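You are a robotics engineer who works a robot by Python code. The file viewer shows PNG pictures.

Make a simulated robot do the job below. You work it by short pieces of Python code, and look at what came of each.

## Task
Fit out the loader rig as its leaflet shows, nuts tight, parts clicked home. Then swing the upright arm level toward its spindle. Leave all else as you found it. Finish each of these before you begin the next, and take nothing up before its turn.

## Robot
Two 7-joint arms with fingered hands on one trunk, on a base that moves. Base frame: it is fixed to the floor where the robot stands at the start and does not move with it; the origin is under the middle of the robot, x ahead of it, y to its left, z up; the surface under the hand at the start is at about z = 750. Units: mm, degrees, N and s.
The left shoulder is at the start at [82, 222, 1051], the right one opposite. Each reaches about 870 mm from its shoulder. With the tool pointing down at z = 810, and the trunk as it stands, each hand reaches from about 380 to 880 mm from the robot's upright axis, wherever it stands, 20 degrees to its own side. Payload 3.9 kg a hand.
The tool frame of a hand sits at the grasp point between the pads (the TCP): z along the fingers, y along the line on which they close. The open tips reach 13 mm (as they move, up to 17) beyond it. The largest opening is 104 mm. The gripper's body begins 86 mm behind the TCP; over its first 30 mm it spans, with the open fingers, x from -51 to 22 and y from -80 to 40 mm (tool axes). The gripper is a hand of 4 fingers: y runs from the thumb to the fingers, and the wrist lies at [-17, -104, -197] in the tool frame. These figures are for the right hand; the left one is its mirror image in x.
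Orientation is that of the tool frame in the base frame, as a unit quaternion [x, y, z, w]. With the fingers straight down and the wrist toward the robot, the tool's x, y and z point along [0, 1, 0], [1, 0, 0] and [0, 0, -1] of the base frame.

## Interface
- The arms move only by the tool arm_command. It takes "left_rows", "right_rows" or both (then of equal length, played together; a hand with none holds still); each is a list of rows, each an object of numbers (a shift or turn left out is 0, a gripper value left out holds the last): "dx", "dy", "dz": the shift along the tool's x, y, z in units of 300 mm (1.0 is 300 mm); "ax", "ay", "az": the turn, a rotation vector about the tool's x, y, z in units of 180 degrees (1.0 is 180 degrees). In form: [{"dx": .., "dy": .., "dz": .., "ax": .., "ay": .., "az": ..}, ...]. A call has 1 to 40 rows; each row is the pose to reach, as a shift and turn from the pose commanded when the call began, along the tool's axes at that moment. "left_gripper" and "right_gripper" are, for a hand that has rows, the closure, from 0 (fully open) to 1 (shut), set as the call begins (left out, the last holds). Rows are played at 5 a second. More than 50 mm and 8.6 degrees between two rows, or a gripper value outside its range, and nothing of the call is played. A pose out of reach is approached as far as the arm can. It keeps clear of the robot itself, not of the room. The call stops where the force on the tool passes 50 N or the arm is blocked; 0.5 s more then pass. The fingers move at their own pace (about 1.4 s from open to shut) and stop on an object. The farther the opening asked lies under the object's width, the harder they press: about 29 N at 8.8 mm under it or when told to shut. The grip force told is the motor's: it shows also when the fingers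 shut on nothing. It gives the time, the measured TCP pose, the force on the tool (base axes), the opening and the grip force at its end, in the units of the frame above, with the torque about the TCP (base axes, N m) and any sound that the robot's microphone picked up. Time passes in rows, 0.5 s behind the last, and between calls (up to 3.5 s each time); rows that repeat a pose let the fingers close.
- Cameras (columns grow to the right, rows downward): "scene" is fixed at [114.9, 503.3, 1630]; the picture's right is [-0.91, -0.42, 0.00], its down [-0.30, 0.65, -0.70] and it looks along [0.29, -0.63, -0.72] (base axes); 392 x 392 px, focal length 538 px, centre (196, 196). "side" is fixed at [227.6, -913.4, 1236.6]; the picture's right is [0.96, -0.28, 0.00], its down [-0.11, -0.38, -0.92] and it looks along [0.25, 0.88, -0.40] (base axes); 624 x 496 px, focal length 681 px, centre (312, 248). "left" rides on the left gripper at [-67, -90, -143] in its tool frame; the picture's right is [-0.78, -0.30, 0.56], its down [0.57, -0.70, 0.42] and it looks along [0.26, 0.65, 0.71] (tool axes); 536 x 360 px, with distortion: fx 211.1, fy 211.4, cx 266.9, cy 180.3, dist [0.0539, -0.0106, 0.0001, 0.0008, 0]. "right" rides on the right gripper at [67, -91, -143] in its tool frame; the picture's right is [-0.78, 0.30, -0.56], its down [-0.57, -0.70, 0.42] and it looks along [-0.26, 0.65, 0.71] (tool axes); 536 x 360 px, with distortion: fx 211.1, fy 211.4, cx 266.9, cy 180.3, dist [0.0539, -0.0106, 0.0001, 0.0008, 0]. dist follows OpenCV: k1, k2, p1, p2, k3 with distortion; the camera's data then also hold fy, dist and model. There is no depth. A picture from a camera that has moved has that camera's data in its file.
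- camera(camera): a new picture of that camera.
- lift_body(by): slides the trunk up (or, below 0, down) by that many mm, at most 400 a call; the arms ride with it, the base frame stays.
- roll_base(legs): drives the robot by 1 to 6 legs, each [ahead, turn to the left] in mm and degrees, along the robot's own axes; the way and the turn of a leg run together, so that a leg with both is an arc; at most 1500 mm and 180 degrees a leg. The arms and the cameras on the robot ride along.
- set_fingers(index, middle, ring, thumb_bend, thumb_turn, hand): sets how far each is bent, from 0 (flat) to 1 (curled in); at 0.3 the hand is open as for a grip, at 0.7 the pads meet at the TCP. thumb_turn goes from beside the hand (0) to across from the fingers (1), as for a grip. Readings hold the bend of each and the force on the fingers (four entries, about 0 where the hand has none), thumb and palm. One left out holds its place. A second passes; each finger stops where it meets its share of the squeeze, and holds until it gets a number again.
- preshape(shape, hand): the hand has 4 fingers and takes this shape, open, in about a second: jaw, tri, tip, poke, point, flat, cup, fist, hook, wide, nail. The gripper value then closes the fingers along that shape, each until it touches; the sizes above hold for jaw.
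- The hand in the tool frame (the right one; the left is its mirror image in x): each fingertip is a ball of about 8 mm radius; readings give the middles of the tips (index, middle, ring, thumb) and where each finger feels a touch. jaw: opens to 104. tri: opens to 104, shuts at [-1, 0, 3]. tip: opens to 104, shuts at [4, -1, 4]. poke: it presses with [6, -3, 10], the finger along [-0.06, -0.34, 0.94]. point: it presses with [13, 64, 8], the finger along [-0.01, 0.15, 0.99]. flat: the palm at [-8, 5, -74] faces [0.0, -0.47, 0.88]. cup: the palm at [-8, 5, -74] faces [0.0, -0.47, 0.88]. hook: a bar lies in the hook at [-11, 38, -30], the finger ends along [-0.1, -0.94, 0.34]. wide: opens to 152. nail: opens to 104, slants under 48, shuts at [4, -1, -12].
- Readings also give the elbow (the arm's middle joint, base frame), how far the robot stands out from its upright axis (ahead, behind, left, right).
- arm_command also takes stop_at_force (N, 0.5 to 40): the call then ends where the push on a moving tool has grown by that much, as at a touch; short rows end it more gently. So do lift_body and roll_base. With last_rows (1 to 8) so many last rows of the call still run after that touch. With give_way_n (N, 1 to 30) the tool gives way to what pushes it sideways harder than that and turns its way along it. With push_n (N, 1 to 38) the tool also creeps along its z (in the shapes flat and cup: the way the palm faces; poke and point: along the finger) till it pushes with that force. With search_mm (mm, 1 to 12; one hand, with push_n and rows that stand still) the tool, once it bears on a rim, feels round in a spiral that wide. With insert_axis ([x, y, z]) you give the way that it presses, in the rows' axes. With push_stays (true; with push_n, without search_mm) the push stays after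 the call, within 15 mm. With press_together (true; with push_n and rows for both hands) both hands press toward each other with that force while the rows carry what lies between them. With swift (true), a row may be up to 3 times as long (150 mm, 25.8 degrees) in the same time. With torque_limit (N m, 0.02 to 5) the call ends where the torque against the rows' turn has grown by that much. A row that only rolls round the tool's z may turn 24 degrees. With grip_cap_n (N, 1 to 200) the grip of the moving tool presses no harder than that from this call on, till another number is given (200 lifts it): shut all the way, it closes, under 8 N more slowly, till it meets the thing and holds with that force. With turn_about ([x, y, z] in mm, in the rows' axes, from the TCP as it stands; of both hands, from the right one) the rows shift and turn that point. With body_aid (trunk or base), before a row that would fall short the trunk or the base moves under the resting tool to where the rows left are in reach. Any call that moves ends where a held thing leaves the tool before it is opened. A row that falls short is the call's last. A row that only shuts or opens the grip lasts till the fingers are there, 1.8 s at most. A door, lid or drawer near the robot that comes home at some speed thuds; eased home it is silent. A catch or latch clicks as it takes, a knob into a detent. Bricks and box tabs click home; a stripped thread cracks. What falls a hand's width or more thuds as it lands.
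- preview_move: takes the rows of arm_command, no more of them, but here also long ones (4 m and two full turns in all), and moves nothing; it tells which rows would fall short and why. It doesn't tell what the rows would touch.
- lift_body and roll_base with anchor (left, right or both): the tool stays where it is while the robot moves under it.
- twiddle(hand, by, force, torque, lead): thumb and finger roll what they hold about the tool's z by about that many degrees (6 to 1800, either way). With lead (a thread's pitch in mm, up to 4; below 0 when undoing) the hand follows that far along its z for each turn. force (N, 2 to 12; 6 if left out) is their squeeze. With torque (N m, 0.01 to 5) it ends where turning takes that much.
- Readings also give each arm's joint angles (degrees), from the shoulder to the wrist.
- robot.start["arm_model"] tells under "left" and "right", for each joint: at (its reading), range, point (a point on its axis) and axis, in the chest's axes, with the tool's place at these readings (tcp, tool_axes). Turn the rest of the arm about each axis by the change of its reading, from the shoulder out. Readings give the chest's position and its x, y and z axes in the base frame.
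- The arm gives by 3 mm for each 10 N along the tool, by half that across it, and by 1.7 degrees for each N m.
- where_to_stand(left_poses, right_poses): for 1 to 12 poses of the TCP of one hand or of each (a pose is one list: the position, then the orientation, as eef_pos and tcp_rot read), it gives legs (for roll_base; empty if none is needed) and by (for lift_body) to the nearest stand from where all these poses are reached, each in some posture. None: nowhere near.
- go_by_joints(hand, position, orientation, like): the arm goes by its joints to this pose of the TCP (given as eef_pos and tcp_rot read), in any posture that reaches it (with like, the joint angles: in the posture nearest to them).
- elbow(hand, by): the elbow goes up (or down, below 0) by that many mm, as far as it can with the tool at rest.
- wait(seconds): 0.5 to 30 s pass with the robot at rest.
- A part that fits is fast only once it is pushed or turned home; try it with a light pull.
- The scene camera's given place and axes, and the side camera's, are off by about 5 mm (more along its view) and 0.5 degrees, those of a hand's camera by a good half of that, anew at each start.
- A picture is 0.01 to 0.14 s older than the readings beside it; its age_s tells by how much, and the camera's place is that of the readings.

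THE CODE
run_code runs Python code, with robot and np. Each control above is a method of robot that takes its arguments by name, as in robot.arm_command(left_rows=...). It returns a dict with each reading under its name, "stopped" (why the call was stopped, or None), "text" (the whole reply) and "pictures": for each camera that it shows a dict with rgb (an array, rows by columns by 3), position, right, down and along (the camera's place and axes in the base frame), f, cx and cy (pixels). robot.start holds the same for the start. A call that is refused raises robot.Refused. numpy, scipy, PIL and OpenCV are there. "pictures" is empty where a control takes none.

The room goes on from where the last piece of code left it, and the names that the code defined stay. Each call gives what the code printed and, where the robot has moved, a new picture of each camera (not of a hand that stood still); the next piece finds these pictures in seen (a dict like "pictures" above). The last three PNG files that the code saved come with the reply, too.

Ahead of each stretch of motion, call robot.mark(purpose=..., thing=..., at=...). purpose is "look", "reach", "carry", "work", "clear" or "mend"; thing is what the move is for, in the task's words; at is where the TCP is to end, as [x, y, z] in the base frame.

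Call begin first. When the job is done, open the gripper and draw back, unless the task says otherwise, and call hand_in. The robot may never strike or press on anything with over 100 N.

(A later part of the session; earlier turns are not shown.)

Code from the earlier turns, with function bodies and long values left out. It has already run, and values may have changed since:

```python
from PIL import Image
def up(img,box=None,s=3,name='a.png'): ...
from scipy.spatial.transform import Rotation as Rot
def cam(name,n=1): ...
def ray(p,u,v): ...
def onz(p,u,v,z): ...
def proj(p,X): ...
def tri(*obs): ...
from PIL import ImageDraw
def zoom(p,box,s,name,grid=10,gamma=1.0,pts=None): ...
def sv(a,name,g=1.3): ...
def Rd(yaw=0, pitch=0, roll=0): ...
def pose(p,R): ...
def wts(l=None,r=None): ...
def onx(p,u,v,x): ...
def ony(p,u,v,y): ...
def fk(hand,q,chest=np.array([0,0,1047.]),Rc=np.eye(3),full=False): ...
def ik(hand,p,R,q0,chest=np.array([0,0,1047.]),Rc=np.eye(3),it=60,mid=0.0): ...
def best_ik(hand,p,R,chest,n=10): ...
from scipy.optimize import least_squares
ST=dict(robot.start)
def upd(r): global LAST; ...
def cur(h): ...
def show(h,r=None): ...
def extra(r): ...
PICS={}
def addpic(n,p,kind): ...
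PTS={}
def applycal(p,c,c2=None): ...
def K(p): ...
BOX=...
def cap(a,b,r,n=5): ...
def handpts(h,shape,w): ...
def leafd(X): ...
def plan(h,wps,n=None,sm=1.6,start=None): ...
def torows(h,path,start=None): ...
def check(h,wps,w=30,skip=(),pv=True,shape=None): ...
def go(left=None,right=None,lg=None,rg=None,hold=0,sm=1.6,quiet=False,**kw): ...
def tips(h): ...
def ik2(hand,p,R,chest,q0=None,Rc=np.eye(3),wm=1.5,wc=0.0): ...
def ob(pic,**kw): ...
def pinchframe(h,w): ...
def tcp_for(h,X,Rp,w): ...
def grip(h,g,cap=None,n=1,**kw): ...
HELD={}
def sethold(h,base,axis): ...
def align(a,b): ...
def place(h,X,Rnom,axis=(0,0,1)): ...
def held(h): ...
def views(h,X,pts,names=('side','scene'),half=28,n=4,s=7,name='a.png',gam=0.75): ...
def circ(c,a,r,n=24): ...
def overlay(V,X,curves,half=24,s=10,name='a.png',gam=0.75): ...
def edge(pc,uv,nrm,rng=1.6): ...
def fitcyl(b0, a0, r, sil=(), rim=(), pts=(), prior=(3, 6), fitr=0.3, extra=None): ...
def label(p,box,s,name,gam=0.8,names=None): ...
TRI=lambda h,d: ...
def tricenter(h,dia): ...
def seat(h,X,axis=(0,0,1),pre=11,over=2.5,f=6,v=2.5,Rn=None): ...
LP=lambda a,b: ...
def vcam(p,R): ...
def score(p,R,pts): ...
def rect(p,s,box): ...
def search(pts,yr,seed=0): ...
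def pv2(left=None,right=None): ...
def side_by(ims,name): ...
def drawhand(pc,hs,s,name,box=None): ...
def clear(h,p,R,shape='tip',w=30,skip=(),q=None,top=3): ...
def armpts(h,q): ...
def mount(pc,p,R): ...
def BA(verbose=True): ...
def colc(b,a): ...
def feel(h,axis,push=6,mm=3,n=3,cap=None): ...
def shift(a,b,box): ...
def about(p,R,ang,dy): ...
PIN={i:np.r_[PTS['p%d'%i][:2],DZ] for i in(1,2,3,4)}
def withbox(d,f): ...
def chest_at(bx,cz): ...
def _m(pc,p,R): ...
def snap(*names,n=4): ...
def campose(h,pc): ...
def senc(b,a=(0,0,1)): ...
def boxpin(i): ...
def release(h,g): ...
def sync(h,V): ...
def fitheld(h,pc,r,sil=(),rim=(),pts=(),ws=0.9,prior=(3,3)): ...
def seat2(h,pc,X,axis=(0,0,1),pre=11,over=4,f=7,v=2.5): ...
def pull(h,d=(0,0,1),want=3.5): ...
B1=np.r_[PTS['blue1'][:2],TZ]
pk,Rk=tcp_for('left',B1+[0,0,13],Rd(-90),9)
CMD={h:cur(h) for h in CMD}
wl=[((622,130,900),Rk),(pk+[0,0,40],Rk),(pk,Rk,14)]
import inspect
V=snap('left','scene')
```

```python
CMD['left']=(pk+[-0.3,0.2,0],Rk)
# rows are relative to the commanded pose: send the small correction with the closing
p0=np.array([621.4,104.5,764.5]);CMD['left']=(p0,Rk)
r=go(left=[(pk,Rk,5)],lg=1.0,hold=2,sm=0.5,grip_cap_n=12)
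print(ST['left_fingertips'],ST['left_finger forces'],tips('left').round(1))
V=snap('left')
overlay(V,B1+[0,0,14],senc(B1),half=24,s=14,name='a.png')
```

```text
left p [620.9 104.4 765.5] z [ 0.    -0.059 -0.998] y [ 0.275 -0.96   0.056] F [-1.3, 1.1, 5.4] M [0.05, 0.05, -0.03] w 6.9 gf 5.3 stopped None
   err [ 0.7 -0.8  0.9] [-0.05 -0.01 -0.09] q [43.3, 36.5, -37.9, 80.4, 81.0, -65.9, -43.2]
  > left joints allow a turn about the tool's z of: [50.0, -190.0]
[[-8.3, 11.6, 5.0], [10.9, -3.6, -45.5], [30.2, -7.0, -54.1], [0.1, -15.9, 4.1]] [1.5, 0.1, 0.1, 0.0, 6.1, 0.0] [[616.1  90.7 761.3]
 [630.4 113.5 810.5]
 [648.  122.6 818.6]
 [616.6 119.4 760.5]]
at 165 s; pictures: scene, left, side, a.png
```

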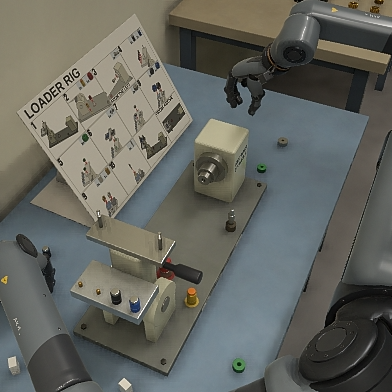

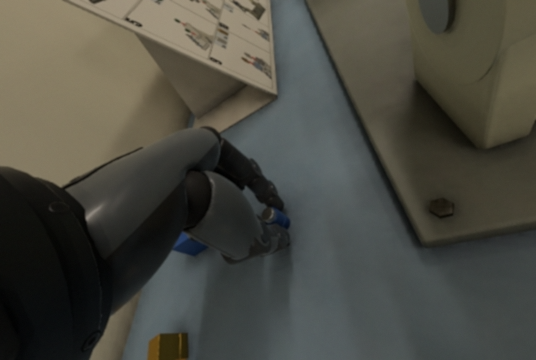

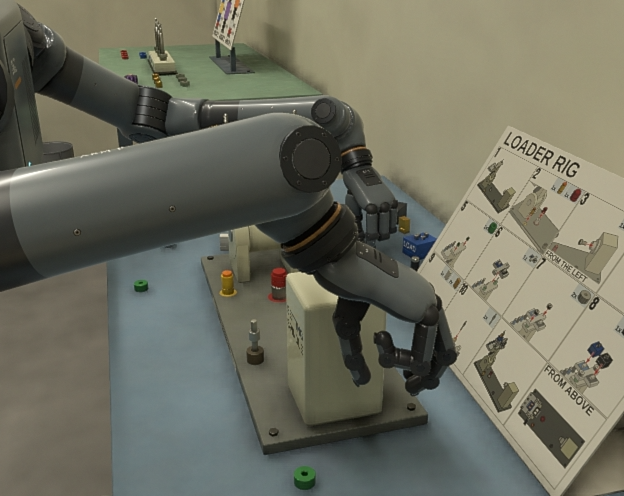

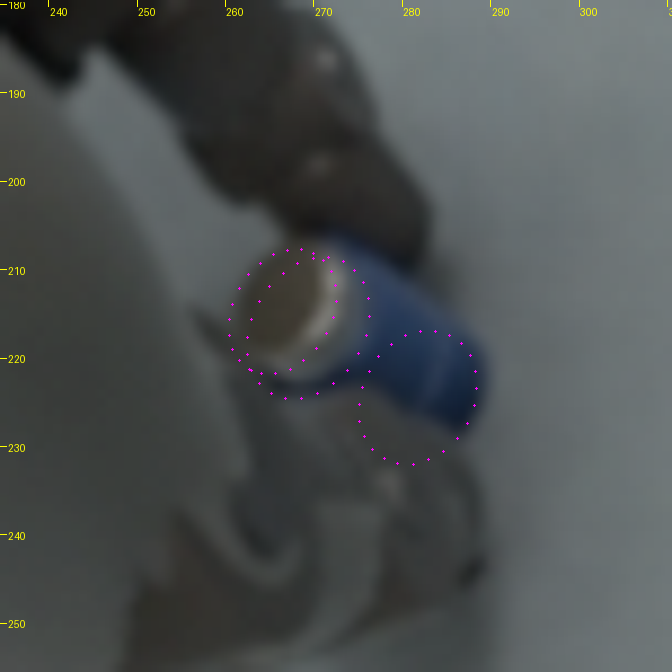

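```python
sethold('left',B1+[-0.3,-0.8,0],(0,0,1))
_,Rn=tcp_for('left',PIN[3]+[0,0,13],Rd(-70),9)
p3_,R3_=place('left',PIN[3]+[0,0,18],Rn)
pc_=CMD['left'][0]
wl=[(pc_+[0,0,25],Rk,16),((600,135,890),Rk),((545,146,990),R3_),(p3_+[12,0,26],R3_),(p3_,R3_,12)]
check('left',wl,w=9,skip=('table',),pv=False)
if pv2(left=wl):
    robot.mark(purpose='carry',thing='blue fitting',at=[float(x) for x in p3_-[0,0,18]])
    r=go(left=wl)
    V=snap('left','scene')
    p,R=campose('left',V['left']);b=p+R.apply(HELD['left']['b']);a=R.apply(HELD['left']['a']);print(b,a,ST['left_fingertips'],ST['left_finger forces'])
    pc3=[circ(PIN[i],(0,0,1),2.8,12) for i in(3,4)]+[circ(PIN[i]+[0,0,7.3],(0,0,1),2.8,12) for i in(3,4)]
    overlay(V,b+[0,0,2],senc(b,a)+pc3+senc(PIN[2]),half=26,s=12,name='a.png')
```

```text
left 13 rows; q end [ 26.  77. -16. 139.  86. -63.   8.] err 0.0 min margin 5 [(14.6, 'LOAD', 0, [38, 8, -22]), (15.7, 's2', 12, [0, -12, 2]), (21.4, 'arm', 12, [-10, 23, -19]), (21.9, 'top', 12, [-12, 28, -30])]
every row is in reach
left p [451.3 146.2 961.5] z [ 0.024 -0.055 -0.998] y [ 0.591 -0.805  0.059] F [0.3, 0.5, -0.3] M [0.02, -0.02, -0.03] w 10.1 gf 11.6 stopped None
   err [ 0.2 -0.4 -1.8] [-0.02 -0.23  0.18] q [22.2, 68.6, -11.7, 139.0, 81.3, -70.8, 6.9]
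  > left joints allow a turn about the tool's z of: [200.0, -20.0]
[447.45878661 145.36475539 943.9903939 ] [-0.0042086   0.00256633  0.99998785] [[-7.8, 10.6, 4.2], [11.4, -3.2, -56.6], [29.7, -4.8, -63.9], [1.2, -12.4, 1.7]] [10.6, 0.1, 0.0, 0.0, 10.8, 0.1]
at 168 s; pictures: scene, left, side, a.png
```

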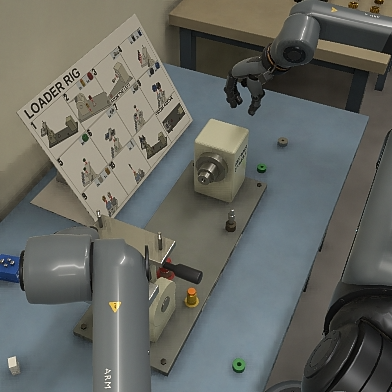

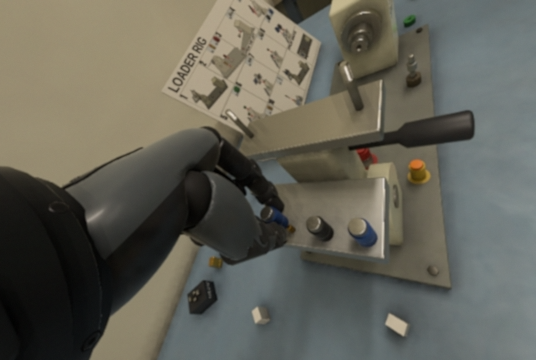

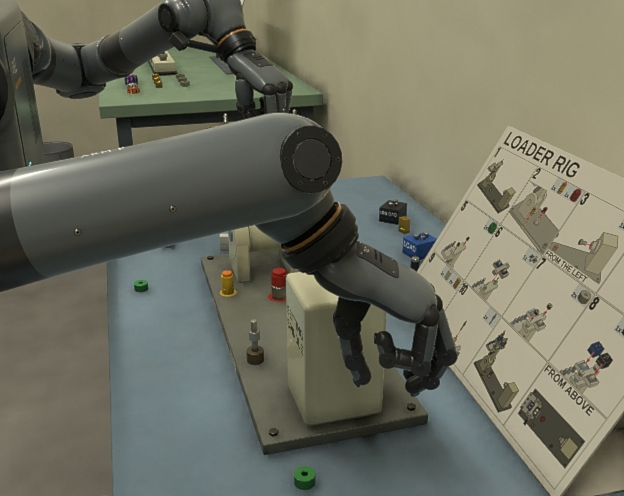

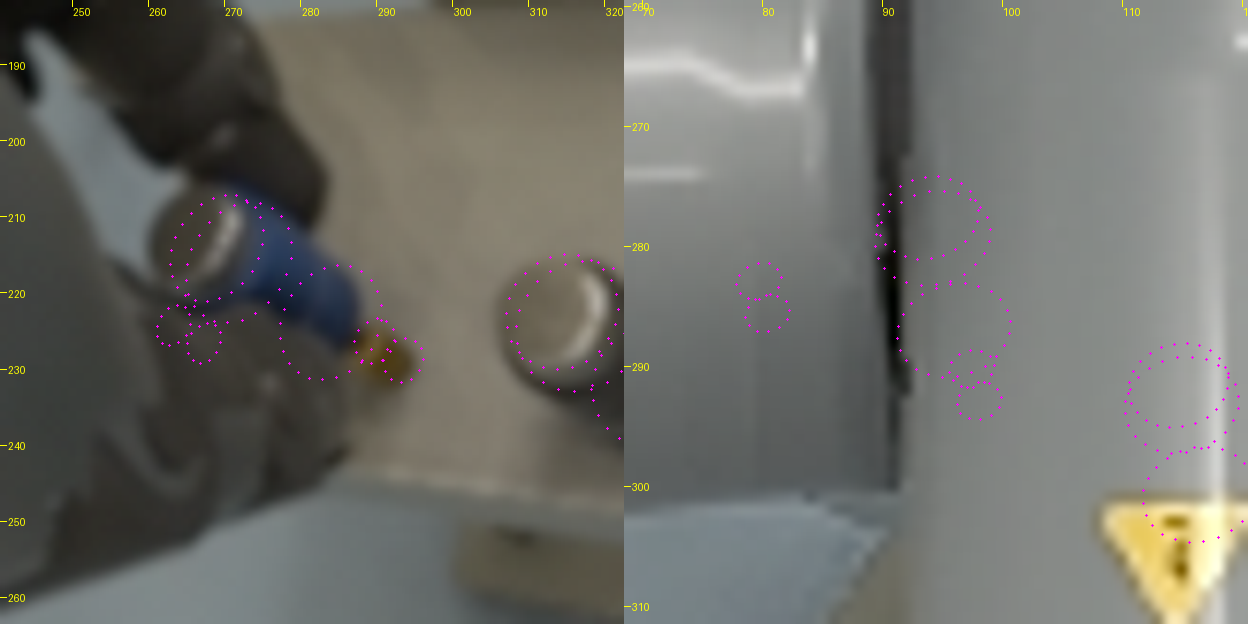

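```python
pc=V['left']
zoom(pc,(250,195,330,245),15,'a.png',5,0.7)
for uv,n in[((276,207.5),(0.6,-0.8)),((281,211.5),(0.65,-0.75)),((285,215.5),(0.7,-0.7)),((259.5,214),(-1,0)),((262,207),(-0.7,-0.7)),((266,204.5),(-0.2,-1)),((288,221),(1,0)),((287,225),(0.8,0.6)),((262,221),(-0.6,0.8)),((267,222.5),(0,1))]:
    print(uv,edge(pc,uv,n).round(1))
```

```text
(276, 207.5) [275.4 208.3]
(281, 211.5) [280.5 212.1]
(285, 215.5) [284.6 215.9]
(259.5, 214) [259.8 214. ]
(262, 207) [262.8 207.8]
(266, 204.5) [266.  204.7]
(288, 221) [287.8 221. ]
(287, 225) [288.7 226.3]
(262, 221) [262.9 219.8]
(267, 222.5) [267.  223.2]
at 168 s; pictures: a.png
```

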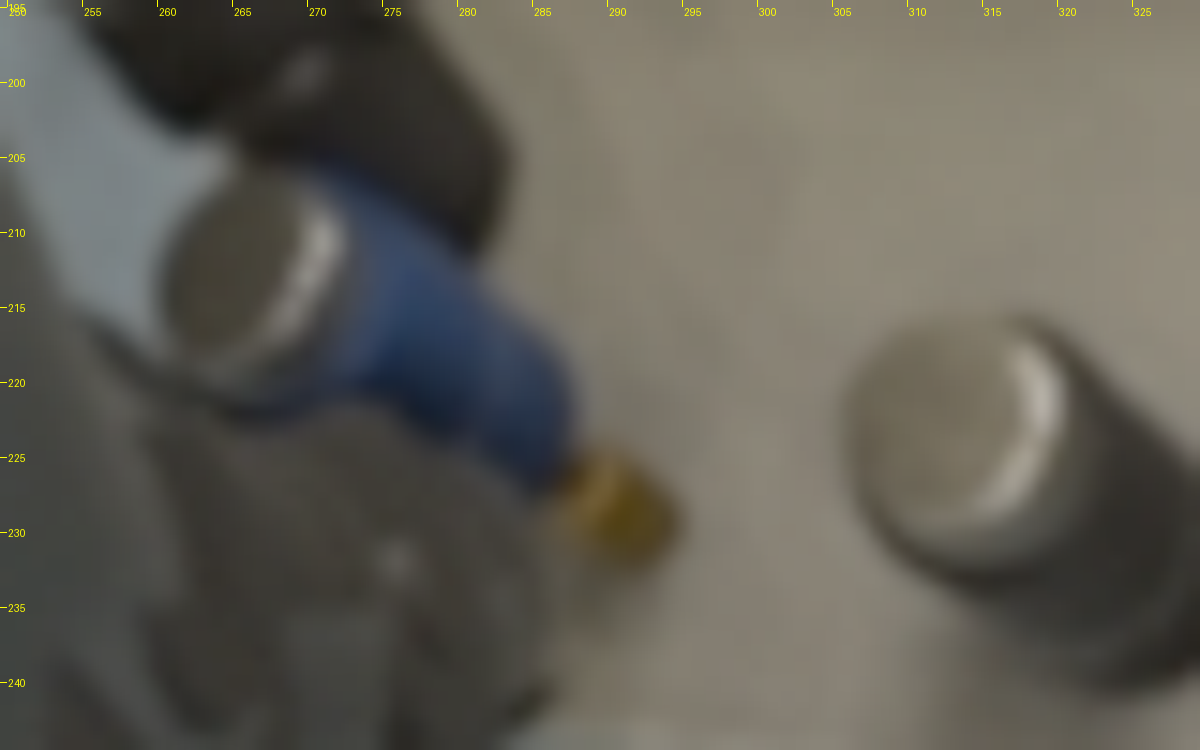

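```python
b,a=fitheld('left',pc,7,sil=[(275,207.6),(281.5,213),(284.6,215.9)],rim=[((259.8,214),24.3,6.1),((262.6,207.6),24.3,6.1),((287.8,221),0,7),((267,223),20,7)],pts=[((265.7,212.6),24.3)])
print(proj(K(pc),PIN[3]+[0,0,7.2]),proj(K(pc),PIN[3]+[0,0,3.6]),proj(K(pc),PIN[2]+[0,0,24.3]))
print(onz(K(pc),290.3,228.7,PIN[3][2]+3.6),onz(K(pc),312.5,222.7,PIN[2][2]+24.3)-PIN[2])
X=onz(K(pc),290.3,228.7,PIN[3][2]+3.6)-[0,0,3.6]
overlay({'left':pc},b+[0,0,2],senc(b,a)+[circ(X,(0,0,1),2.8,12),circ(X+[0,0,7.2],(0,0,1),2.8,12)],half=20,s=18,name='a.png')
```

```text
base [450.  145.2 945.4] axis [-0.015 -0.022  1.   ] r 7.32 sd [0.8 0.5 1.  1.3 1.5 0.2] res [ 1.8  0.7 -0.8 -0.1  0.8 -0.3  0.8  0.9 -0.3  1.2  1.1  0.   2. ]
{'b': array([-2.5944036 , -0.34186382, 16.16550052]), 'a': array([-0.03922185,  0.06938032, -0.99681895])}
[289.77975861 226.36070618] [291.66815885 227.61551986] [314.23854583 222.38300479]
[447.84926168 145.7946643  931.36118117] [ 1.4148302   0.35202899 24.3       ]
at 168 s; pictures: a.png
```

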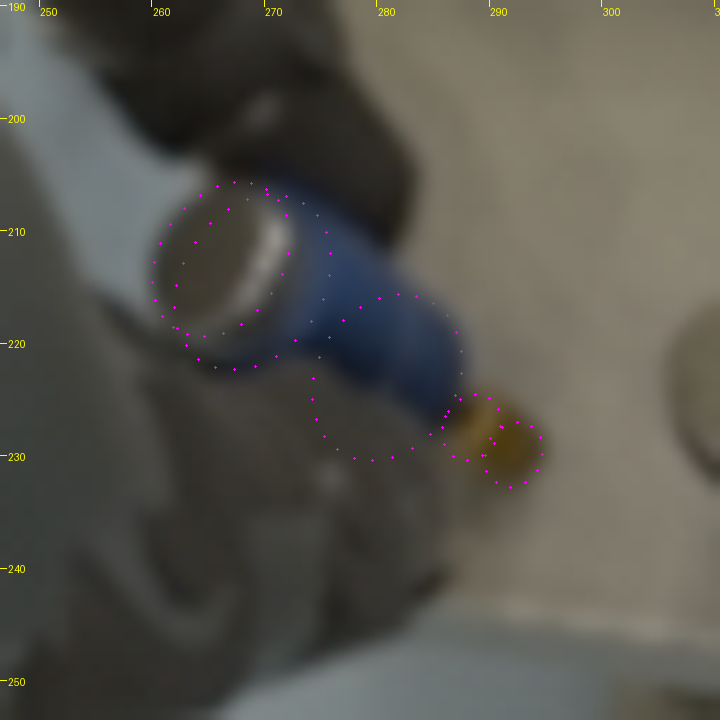

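```python
X=np.array([447.6,145.4,927.8])
robot.mark(purpose='work',thing='blue fitting',at=[451,146,945])
r=seat2('left',pc,X)
print(r['text'][-400:])
```

```text
shift [ -2.1   0.5 -17.7] turn [-1.2  0.9  0. ]
  > left joints allow a turn about the tool's z of: [200.0, -20.0]
  > heard: snap
  > stopped in row 8 (left hand): the force on the tool changed by as much as was asked; the commanded pose now lies on the row's line, as far along as the tool got
left p [449.7 147.4 944.1] z [ 0.003 -0.075 -0.997] y [ 0.591 -0.804  0.062] F [1.8, 0.2, 0.5] M [0.02, 0.02, 0.01] w 9.3 gf 12.2 stopped stopped in row 8 (left hand): the force on the tool changed by as much as was asked; the commanded pose now lies on the row's line, as far along as the tool got
held-target [-0.1 -0.5  0.3] [ 0.006 -0.005  1.   ] [[-7.8, 10.6, 4.2], [11.4, -3.2, -56.6], [30.7, -4.3, -64.9], [-0.2, -13.4, 2.1]]
down, up): [-567.0, 373.0]
robot x, y, heading: [-9.3, -0.1, 0.7]
stands out: [519.0, 235.0, 559.0, 568.0]
chest position: [-8.8, 0.1, 1114.4]
chest axes: [[1.0, 0.0046, -0.0001], [-0.0046, 1.0, 0.0002], [0.0001, -0.0002, 1.0]]
heard: snap
stopped in row 8 (left hand): the force on the tool changed by as much as was asked; the commanded pose now lies on the row's line, as far along as the tool got
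at 170 s; pictures: scene, left, side
```

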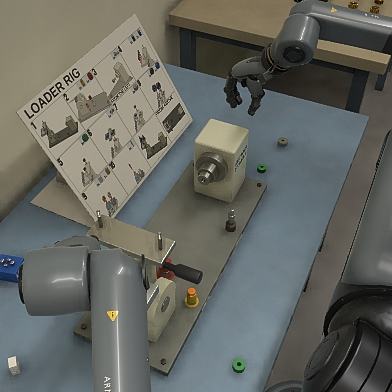

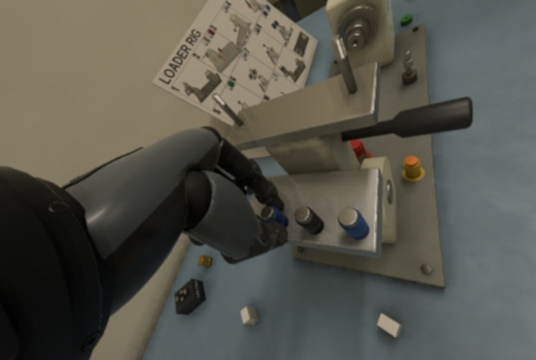

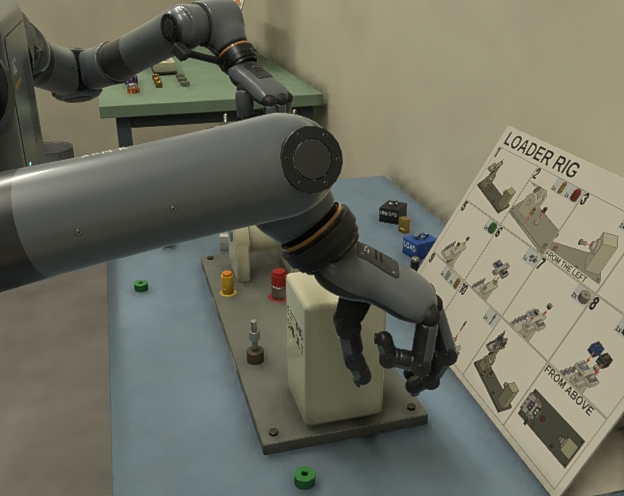

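```python
f=pull('left')
boxpin(3)
BK=np.array([*PTS['blkF'][:2],748.])
for yw in(-60,-75,-90,-105):
    pp,Rp_=tcp_for('left',BK+[0,0,13],Rd(yw),9)
    q,e,m=ik2('left',pp,Rp_,np.array(ST['chest position']),np.array([47,41,-46,80,88,-61,-43.]),Rc=np.array(ST['chest axes']).T)
    print(yw,clear('left',pp,Rp_,'tip',30,skip=('table',),q=q),q.round(),round(e,1),round(m))
```

```text
> left joints allow a turn about the tool's z of: [200.0, -20.0]
PULL mm 2.8 moved [-0.1  0.   0.5] F [0.9, -0.6, -4.8]
-60 [(-16.5, 'side', [999, 999, 7]), (-10.9, 's3', [999, 999, 7]), (0.7, 'LOAD', [38, 8, -22])] [ 49.  27. -48.  75.  53. -52.   2.] 0.0 50
-75 [(8.0, 'side', [999, 999, 7]), (10.3, 'LOAD', [38, 2, -34]), (10.3, 's3', [999, 999, 6])] [ 55.  28. -51.  68.  73. -52. -22.] 0.0 51
-90 [(5.2, 'LOAD', [0, -29, -22]), (26.1, 'side', [999, 999, 6]), (26.6, 's3', [999, 999, 13])] [ 60.  23. -49.  55.  87. -60. -47.] 0.0 46
-105 [(-1.1, 'LOAD', [0, -29, -22]), (13.5, 's3', [999, 999, 13]), (26.1, 's2', [999, 999, 13])] [ 71.  11. -43.  26.  93. -72. -75.] 0.5 24
at 171 s; pictures: scene, side
```

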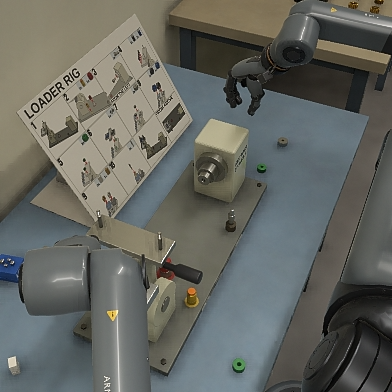

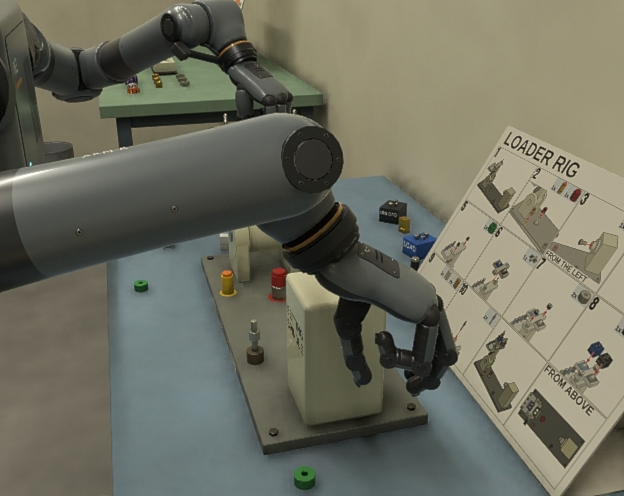

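```python
def crops(X,half_mm,name,size=330,gam=0.75,pics=None,maxn=8,curves=None):
    ims=[]
    for n,p in (pics or PICS).items():
        k=K(p);d=(X-k['position'])@k['along']
        if d<50:continue
        u,v=proj(k,X);H,W=p['rgb'].shape[:2]
        if not(-5<u<W+5 and -5<v<H+5):continue
        hf=max(8,int(half_mm*p['f']/d));box=(int(u-hf),int(v-hf),int(u+hf),int(v+hf));s=size/(2*hf)
        im=zoom(p,box,s,None,10,gam);dr=ImageDraw.Draw(im);dr.text((size-50,size-14),n,fill=(0,255,0))
        if curves is not None:
            for c in curves:
                for u,v in np.atleast_2d(proj(k,c)):
                    x=(u-box[0]+.5)*s;y=(v-box[1]+.5)*s;dr.ellipse([x-1,y-1,x+1,y+1],fill=(255,0,255))
        ims.append(im)
    ims=ims[:maxn];nc=min(4,len(ims));nr=-(-len(ims)//nc);im=Image.new('RGB',(nc*size,nr*size))
    for i,m in enumerate(ims):im.paste(m,((i%nc)*size,(i//nc)*size))
    im.save(name);return len(ims)
print(crops(np.array([713,84,768.]),55,'a.png',maxn=12))
print(crops(np.array([731,254,768.]),55,'b.png',maxn=12))
```

```text
12
12
at 171 s; pictures: a.png, b.png
```

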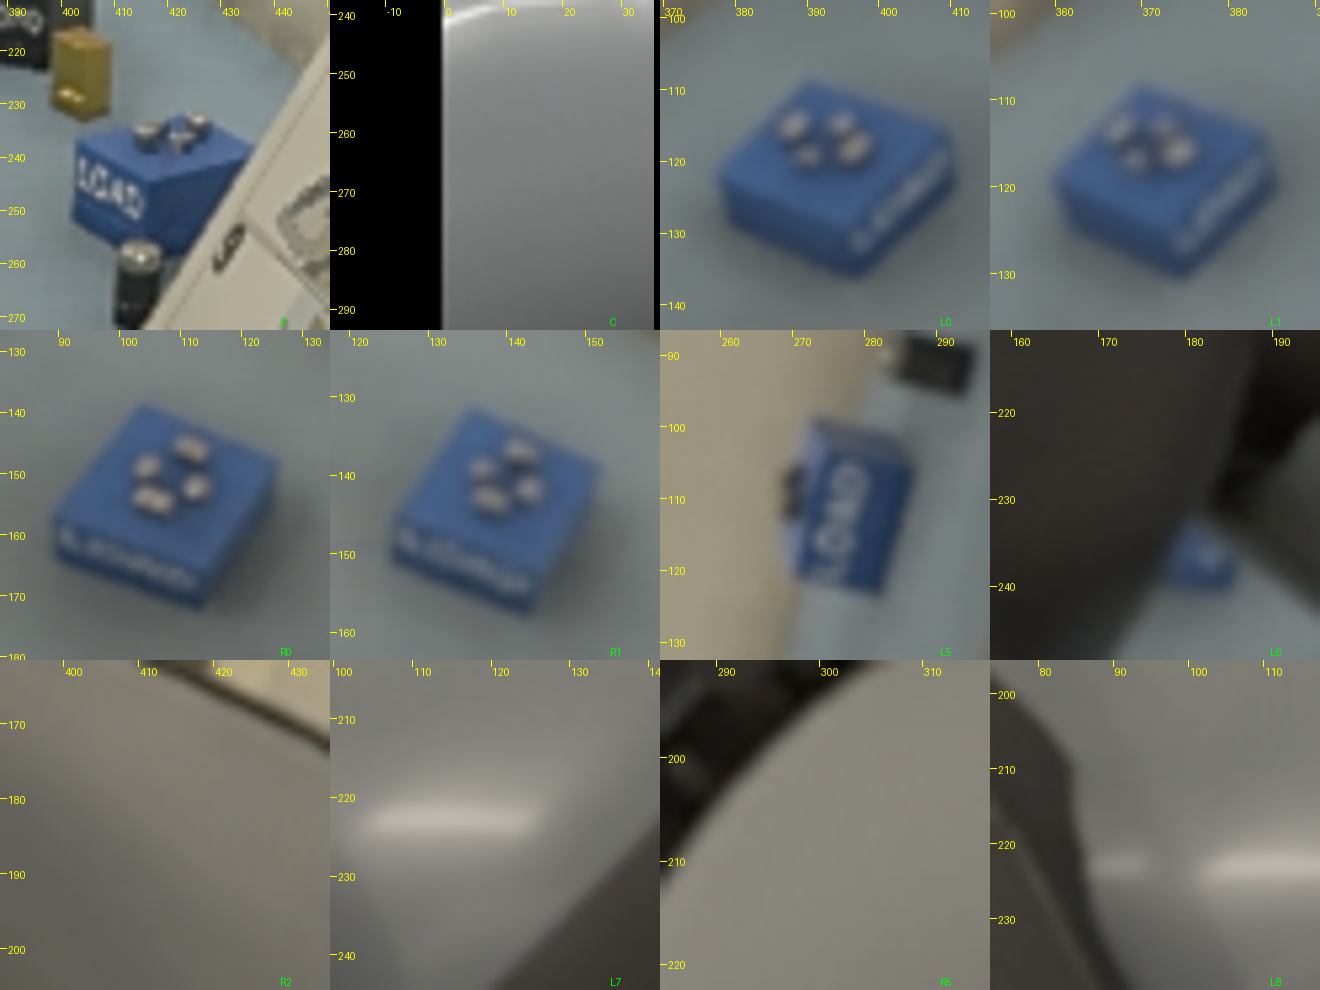

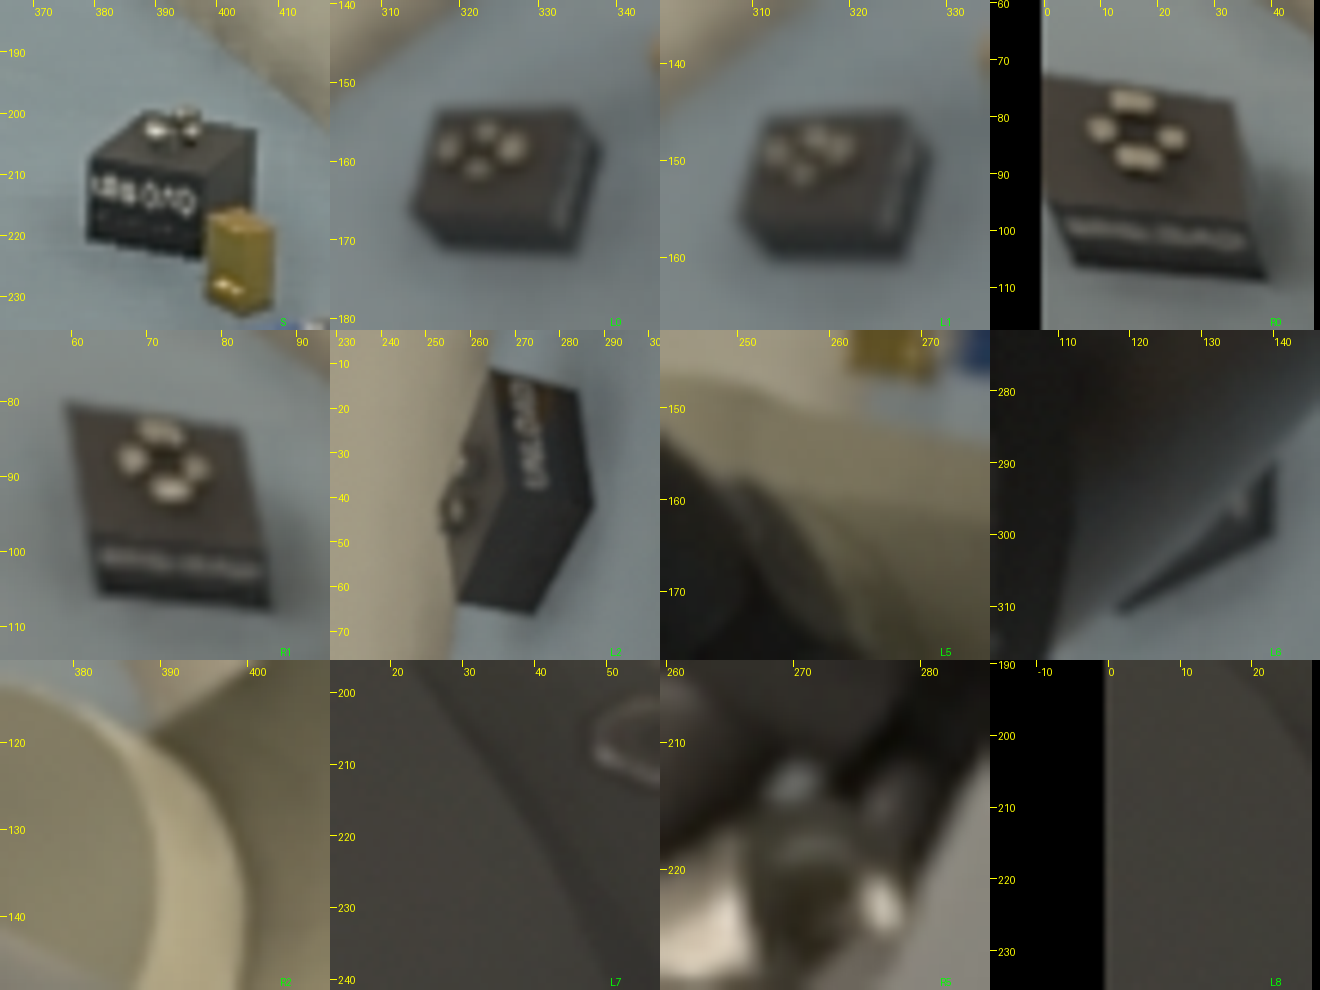

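```python
def boxc(c,yaw,L,W,H,R=None):
    R=R or Rot.from_euler('z',yaw,degrees=True)
    return np.array([np.array(c)+R.apply([sx*L/2,sy*W/2,z]) for z in(0,H) for sx,sy in((-1,-1),(1,-1),(1,1),(-1,1))])
def boxcurves(C,n=8):
    E=[(0,1),(1,2),(2,3),(3,0),(4,5),(5,6),(6,7),(7,4),(0,4),(1,5),(2,6),(3,7)]
    return [np.linspace(C[a],C[b],n) for a,b in E]
def fitbox(x0,obs,z=748.,fix=None):
    # obs: (pic,u,v,top?)
    x=np.array(x0,float)
    for it in range(3):
        C=boxc((x[0],x[1],z),*x[2:]);idx=[]
        for p,u,v,t in obs:
            pp=proj(K(p),C[4*t:4*t+4]);idx.append(4*t+np.linalg.norm(pp-[u,v],axis=1).argmin())
        def F(x):
            C=boxc((x[0],x[1],z),*x[2:]);r=np.concatenate([proj(K(p),C[i])-[u,v] for (p,u,v,t),i in zip(obs,idx)])
            return np.r_[r,(x[3:]-np.array(fix))/0.2] if fix else r
        s=least_squares(F,x,loss='soft_l1');x=s.x
    print(x.round(1),'res',s.fun.round(1));return x
P=PICS
xL=fitbox([713,84,20,48,42,28],[(P['R0'],103.7,138.3,1),(P['R0'],126.2,147.5,1),(P['R0'],89,156,1),(P['R0'],113.7,172.3,0),(P['L0'],389.5,108.5,1),(P['L0'],408.5,115.5,1),(P['L0'],376.3,122,1),(P['L0'],395.5,136.5,0),(P['S'],402.5,236.3,1),(P['S'],416.5,243.5,1),(P['S'],402,251.7,0)])
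xU=fitbox([731,254,60,48,42,28],[(P['R1'],58.2,80,1),(P['R1'],82.2,83.5,1),(P['R1'],86,107.7,0),(P['R1'],62.5,105.7,0),(P['L0'],317,153.3,1),(P['L0'],335,153,1),(P['L0'],313.5,166,1),(P['L0'],335,172,0),(P['S'],378.8,207.8,1),(P['S'],406.6,202.5,1),(P['S'],378.5,220.8,0),(P['S'],397.8,210,1)])
sub={k:P[k] for k in('S','L0','R0','R1')}
crops(np.array([713,84,768.]),55,'a.png',pics=sub,curves=boxcurves(boxc((*xL[:2],748),*xL[2:])))
crops(np.array([731,254,768.]),55,'b.png',pics=sub,curves=boxcurves(boxc((*xU[:2],748),*xU[2:])))
```

```text
[713.9  85.3  12.9  46.8  39.5  29.5] res [-0.2 -0.6  0.  -0.3  0.  -0.5 -0.4 -0.5  0.4  0.2  0.5 -0.   0.3 -0.2  0.8  0.6  0.5  0.   0.2  0.7  0.1 -0.1]
[730.8 255.4  46.6  47.4  39.4  28.7] res [ 0.4 -0.3  0.3 -0.2  0.6  0.2  0.9  0.   0.1  0.3 -0.4  0.2 -0.1  0.8 -0.1  0.5 -0.1 -0.8 -0.5  0.3 -0.4 -0.2 -0.2  0.2]
at 171 s; pictures: a.png, b.png
```

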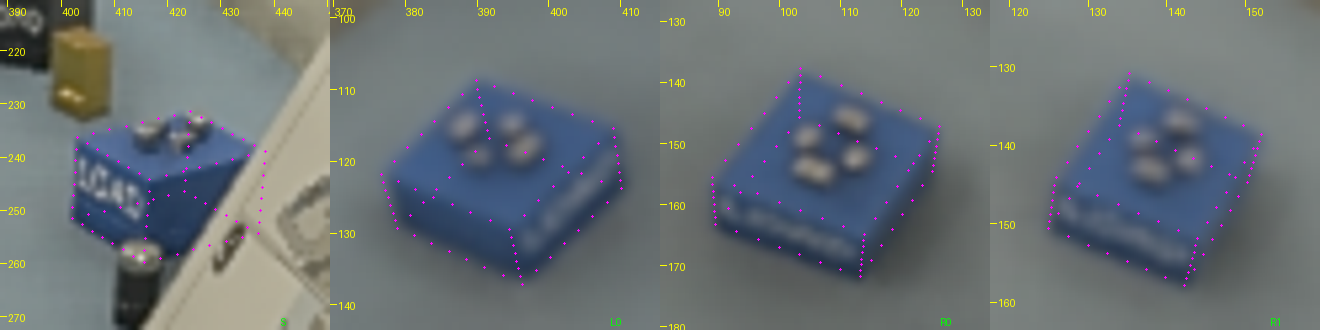

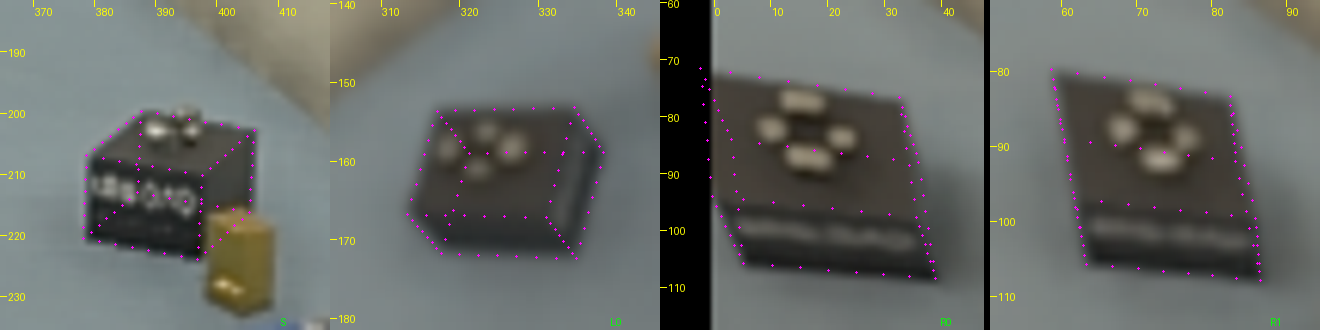

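```python
OBOX={'LOAD':(np.array([713.9,85.3,748+14.5]),Rot.from_euler('z',12.9,degrees=True),np.array([23.5,20,14.5])),
      'UNLOAD':(np.array([730.8,255.4,748+14.5]),Rot.from_euler('z',46.6,degrees=True),np.array([23.5,20,14.5]))}
del BOX['LOAD'],BOX['UNLOAD']
BOX['LOADbits']=((700,71,770),(728,99,784));BOX['UNLOADbits']=((716,241,770),(745,270,784))
def clear(h,p,R,shape='tip',w=30,skip=(),q=None,top=3):
    P,r=handpts(h,shape,w);X=R.apply(P)+p
    if q is not None:
        A,ra=armpts(h,q);X=np.vstack([X,A]);r=np.r_[r,ra];P=np.vstack([P,np.c_[np.full((len(A),2),999),np.arange(len(A))]])
    out=[]
    for n,(lo,hi) in BOX.items():
        if n in skip:continue
        d=np.linalg.norm(np.maximum(0,np.maximum(np.array(lo)-X,X-np.array(hi))),axis=1)-r;i=d.argmin();out.append((round(float(d[i]),1),n,P[i].round().astype(int).tolist()))
    for n,(c,Rb,hs) in OBOX.items():
        if n in skip:continue
        d=np.linalg.norm(np.maximum(0,np.abs(Rb.inv().apply(X-c))-hs),axis=1)-r;i=d.argmin();out.append((round(float(d[i]),1),n,P[i].round().astype(int).tolist()))
    d=leafd(X)-r;out.append((round(float(d.min()),1),'leaf',P[d.argmin()].round().astype(int).tolist()))
    return sorted(out)[:top]
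for yw in(-75,-80,-85,-90,-95):
    pp,Rp_=tcp_for('left',BK+[0,0,13],Rd(yw),9)
    for q0 in([47,41,-46,80,88,-61,-43.],[43.5,36.2,-38.0,79.8,81.2,-65.9,-43.4],[30,20,-15,70,60,-70,-30]):
        q,e,m=ik2('left',pp,Rp_,np.array(ST['chest position']),np.array(q0,float),Rc=np.array(ST['chest axes']).T)
        print(yw,clear('left',pp,Rp_,'tip',28,skip=('table',),q=q),q.round(),round(e,1),round(m))
```

```text
-75 [(8.0, 'side', [999, 999, 7]), (10.3, 's3', [999, 999, 6]), (20.7, 'top', [999, 999, 8])] [ 55.  28. -51.  68.  73. -52. -22.] 0.0 51
-75 [(0.8, 's3', [999, 999, 6]), (1.5, 'side', [999, 999, 7]), (17.7, 'top', [999, 999, 8])] [ 52.  24. -44.  68.  67. -56. -24.] 0.0 47
-75 [(-19.2, 's3', [999, 999, 6]), (-18.8, 'side', [999, 999, 6]), (-6.2, 's2', [999, 999, 13])] [ 46.  13. -26.  66.  53. -65. -30.] 0.0 36
-80 [(17.1, 's3', [999, 999, 6]), (17.4, 'side', [999, 999, 7]), (24.2, 'LOAD', [0, -25, -10])] [ 57.  27. -51.  65.  79. -54. -30.] 0.0 50
-80 [(8.0, 'side', [999, 999, 6]), (8.3, 's3', [999, 999, 6]), (24.1, 's2', [999, 999, 13])] [ 54.  23. -44.  64.  73. -58. -31.] 0.0 46
-80 [(-12.5, 'side', [999, 999, 6]), (-10.2, 's3', [999, 999, 6]), (-6.7, 's2', [999, 999, 13])] [ 49.  13. -26.  62.  57. -67. -37.] 0.0 36
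-85 [(21.6, 'side', [999, 999, 6]), (22.1, 'LOAD', [0, -25, -10]), (23.9, 's3', [999, 999, 6])] [ 59.  25. -50.  60.  83. -56. -38.] 0.0 48
-85 [(12.5, 'side', [999, 999, 6]), (16.1, 's3', [999, 999, 6]), (21.9, 's2', [999, 999, 13])] [ 56.  22. -43.  60.  77. -60. -39.] 0.0 45
-85 [(-11.0, 's3', [999, 999, 5]), (-10.9, 'side', [999, 999, 13]), (-8.8, 's2', [999, 999, 13])] [ 51.  13. -26.  58.  61. -69. -44.] 0.0 36
-90 [(20.0, 'LOAD', [0, -28, -22]), (25.1, 'LOADbits', [0, -34, -45]), (26.1, 'side', [999, 999, 6])] [ 60.  23. -49.  55.  87. -60. -47.] 0.0 46
-90 [(16.7, 's3', [999, 999, 13]), (18.1, 'side', [999, 999, 6]), (19.4, 's2', [999, 999, 13])] [ 58.  20. -42.  55.  81. -63. -47.] 0.0 43
-90 [(-11.3, 's3', [999, 999, 13]), (-10.9, 's2', [999, 999, 13]), (-9.1, 'side', [999, 999, 13])] [ 54.  12. -25.  53.  64. -71. -50.] 0.0 35
-95 [(17.7, 'LOAD', [0, -28, -22]), (20.7, 's3', [999, 999, 13]), (22.7, 'LOADbits', [0, -34, -45])] [ 63.  21. -47.  49.  90. -63. -55.] 0.1 44
-95 [(11.7, 's3', [999, 999, 13]), (17.1, 's2', [999, 999, 13]), (17.7, 'LOAD', [0, -28, -22])] [ 61.  18. -41.  49.  84. -66. -55.] 0.1 41
-95 [(-15.2, 's3', [999, 999, 13]), (-10.4, 's2', [999, 999, 13]), (-5.6, 'side', [999, 999, 13])] [ 57.  11. -24.  47.  67. -73. -58.] 0.1 34
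at 171 s; pictures: none, as the robot has not moved
```

```python
robot.mark(purpose='clear',thing='blue fitting',at=[455,150,985])
release('left',0.76)
p0,R0=CMD['left']
pk,Rk=tcp_for('left',BK+[0,0,13],Rd(-88),9)
wl=[(p0+[1,2,34],R0,18),((540,148,990),R0),((640,80,900),Rk),(pk+[0,0,45],Rk)]
check('left',wl,w=27,skip=('table',),pv=False)
if pv2(left=wl):
    robot.mark(purpose='reach',thing='black fitting',at=[float(x) for x in pk])
    r=go(left=wl)
    V=snap('left')
    check('left',[(pk,Rk,14)],w=27,skip=('table',),pv=False);print(ST['left_elbow'])
    overlay(V,BK+[0,0,14],senc(BK),half=24,s=14,name='a.png')
```

```text
left p [448.6 145.5 945.5] z [ 0.001 -0.075 -0.997] y [ 0.591 -0.804  0.062] F [0.9, 0.4, 0.1] M [0.02, 0.02, 0.0] w 24.7 gf 0.1 stopped None
   tips [[-8.2, 19.0, 4.1], [10.8, -2.7, -45.9], [29.9, -7.6, -55.2], [0.1, -21.6, 3.5]] ff [0.0, 0.1, 0.0, 0.0, 0.0, 0.0]
  > left joints allow a turn about the tool's z of: [200.0, -20.0]
left 12 rows; q end [ 61.  27. -48.  63.  85. -62. -39.] err 0.0 min margin 5 [(3.1, 's3', 0, [0, -22, 2]), (10.0, 's2', 0, [0, -22, 2]), (10.4, 'side', 0, [0, -22, 2]), (18.2, 'arm', 1, [-10, 30, -19])]
every row is in reach
left p [678.7  21.6 812.7] z [ 0.    -0.053 -0.999] y [ 0.308 -0.95   0.05 ] F [-0.1, -1.4, 0.3] M [0.0, 0.0, 0.01] w 24.7 gf 0.1 stopped None
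   err [1.5 1.9 3.1] [ 0.28  0.1  -0.12] q [59.4, 24.4, -42.4, 62.1, 80.3, -65.0, -39.4]
  > left joints allow a turn about the tool's z of: [20.0, -150.0]
left 5 rows; q end [ 58.  22. -45.  56.  82. -60. -44.] err 0.0 min margin 45 [(19.6, 'side', 4, [999, 999, 6]), (20.8, 's3', 4, [999, 999, 5]), (20.9, 'LOAD', 3, [0, -25, -10]), (32.8, 'LOADbits', 1, [0, -22, 2])]
[338.8, 276.6, 1007.6]
at 175 s; pictures: scene, left, side, a.png
```

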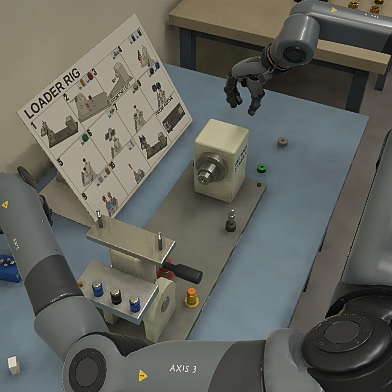

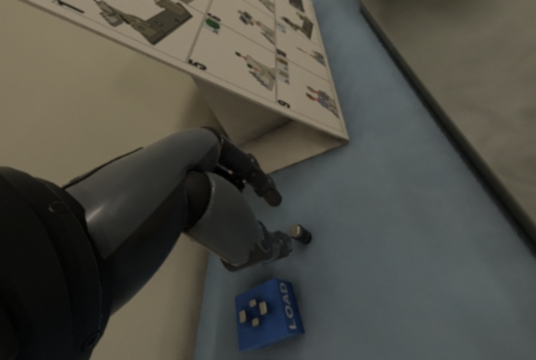

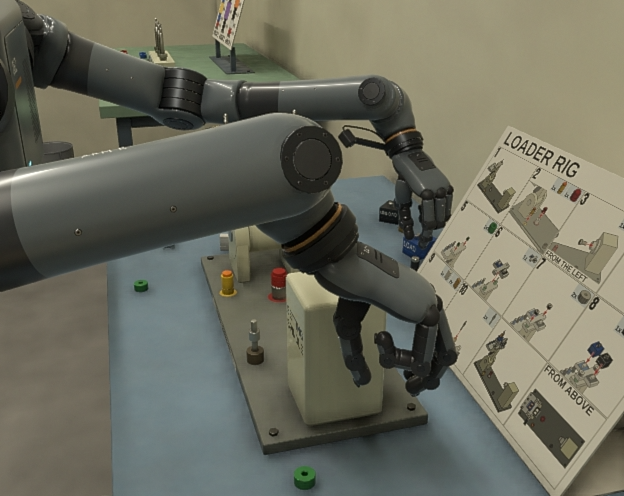

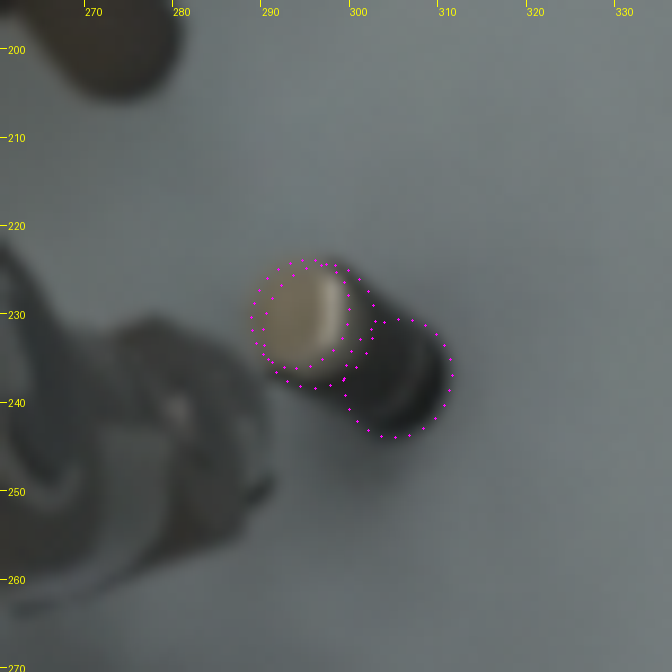

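```python
addpic('L11',V['left'],'left')
sync('left',V)
r=go(left=[(pk+[0,0,12],Rk,20),(pk,Rk,10)],sm=1.2)
r=grip('left',1.0,12,n=4)
V=snap('left')
print(tips('left').round(1))
overlay(V,BK+[0,0,14],senc(BK),half=20,s=16,name='a.png')
```

```text
left p [677.1  19.2 764.4] z [ 0.004 -0.064 -0.998] y [ 0.308 -0.949  0.062] F [0.2, -0.1, 1.2] M [0.03, 0.03, 0.03] w 24.7 gf 0.1 stopped None
   err [-0.1 -0.5 -0.2] [-0.38 -0.12 -0.11] q [57.4, 21.0, -43.0, 56.2, 80.1, -61.2, -44.6]
  > left joints allow a turn about the tool's z of: [10.0, -140.0]
left p [677.4  19.3 763.9] z [ 0.004 -0.064 -0.998] y [ 0.308 -0.949  0.062] F [0.5, 0.8, 0.4] M [0.01, -0.03, 0.01] w 11.9 gf 5.9 stopped None
   tips [[-8.3, 11.1, 4.5], [10.9, -2.5, -53.9], [29.6, -7.6, -61.5], [0.9, -13.8, 2.3]] ff [4.9, 0.0, 0.0, 0.1, 4.8, 0.0]
  > left joints allow a turn about the tool's z of: [10.0, -140.0]
[[672.9   5.9 760.2]
 [686.8  28.5 817.4]
 [703.   39.6 824.3]
 [674.   32.5 760.7]]
at 178 s; pictures: scene, left, side, a.png
```

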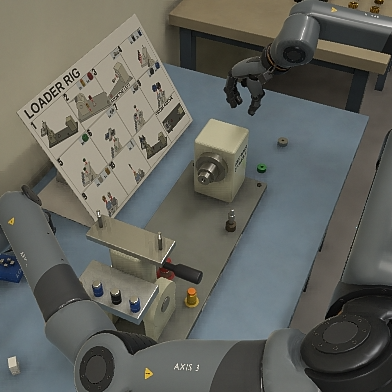

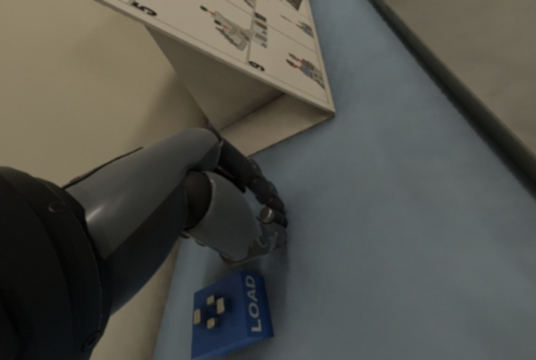

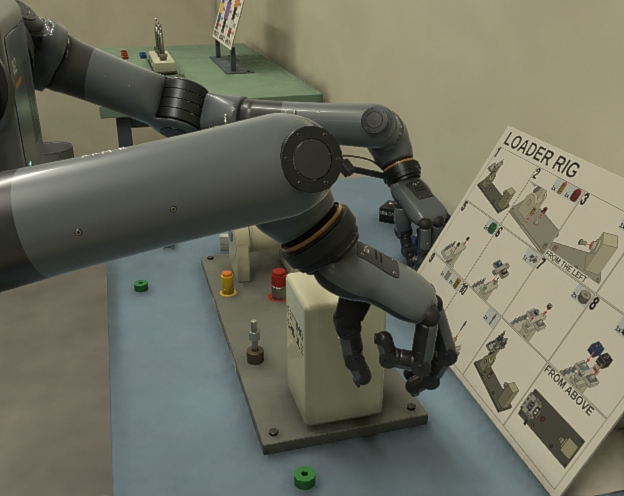

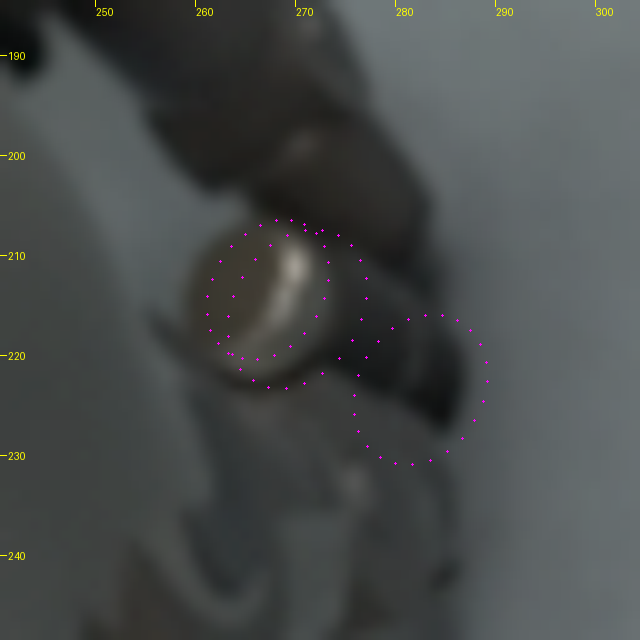

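```python
addpic('L12',V['left'],'left')
HELD['left']={'b':np.array([-2.5,-0.3,16.0]),'a':np.array([-0.02,0.066,-0.9976])}
_,Rn=tcp_for('left',PIN[4]+[0,0,13],Rd(-70),9)
X4=PIN[4]+[0.6,0.5,0]
p4_,R4_=place('left',X4+[0,0,19],Rn)
pc_=CMD['left'][0]
wl=[(pc_+[0,0,30],Rk,18),((640,75,890),Rk),((560,135,992),R4_),(p4_+[10,0,24],R4_),(p4_,R4_,12)]
check('left',wl,w=9,skip=('table',),pv=False)
if pv2(left=wl):
    robot.mark(purpose='carry',thing='black fitting',at=[float(x) for x in p4_-[0,0,18]])
    r=go(left=wl)
    V=snap('left');pc=V['left']
    p,R=campose('left',pc);b=p+R.apply(HELD['left']['b']);a=R.apply(HELD['left']['a']);print(b,a,ST['left_fingertips'],ST['left_finger forces'])
    pc3=[circ(PIN[i],(0,0,1),2.8,12) for i in(4,)]+[circ(PIN[i]+[0,0,7.3],(0,0,1),2.8,12) for i in(4,)]
    overlay(V,b+[-12,0,2],senc(b,a)+pc3+senc(PIN[3]),half=26,s=16,name='a.png')
    zoom(pc,(250,195,330,245),15,'b.png',5,0.7)
```

```text
left 13 rows; q end [ 32.  75. -22. 134.  86. -63.   5.] err 0.0 min margin 10 [(13.2, 's3', 12, [0, -12, 2]), (20.8, 'side', 0, [999, 999, 6]), (23.0, 'top', 12, [-12, 28, -30]), (23.7, 's2', 0, [999, 999, 13])]
every row is in reach
left p [479.8 146.9 960.6] z [ 0.026 -0.067 -0.997] y [ 0.585 -0.808  0.07 ] F [0.3, 0.5, 0.2] M [0.0, -0.01, 0.01] w 9.6 gf 5.3 stopped None
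   err [-1.  -0.7 -2.1] [-0.12 -0.2  -0.18] q [26.6, 66.3, -15.4, 133.3, 81.2, -70.7, 4.1]
  > left joints allow a turn about the tool's z of: [190.0, -140.0]
[477.63183773 145.8981584  944.81872584] [-0.00258818  0.0028459   0.99997348] [[-8.3, 11.1, 4.5], [10.1, -2.4, -56.4], [29.5, -4.9, -63.4], [-2.5, -13.7, 3.2]] [4.7, 0.0, 0.0, 0.1, 4.6, 0.0]
at 181 s; pictures: scene, left, side, a.png, b.png
```

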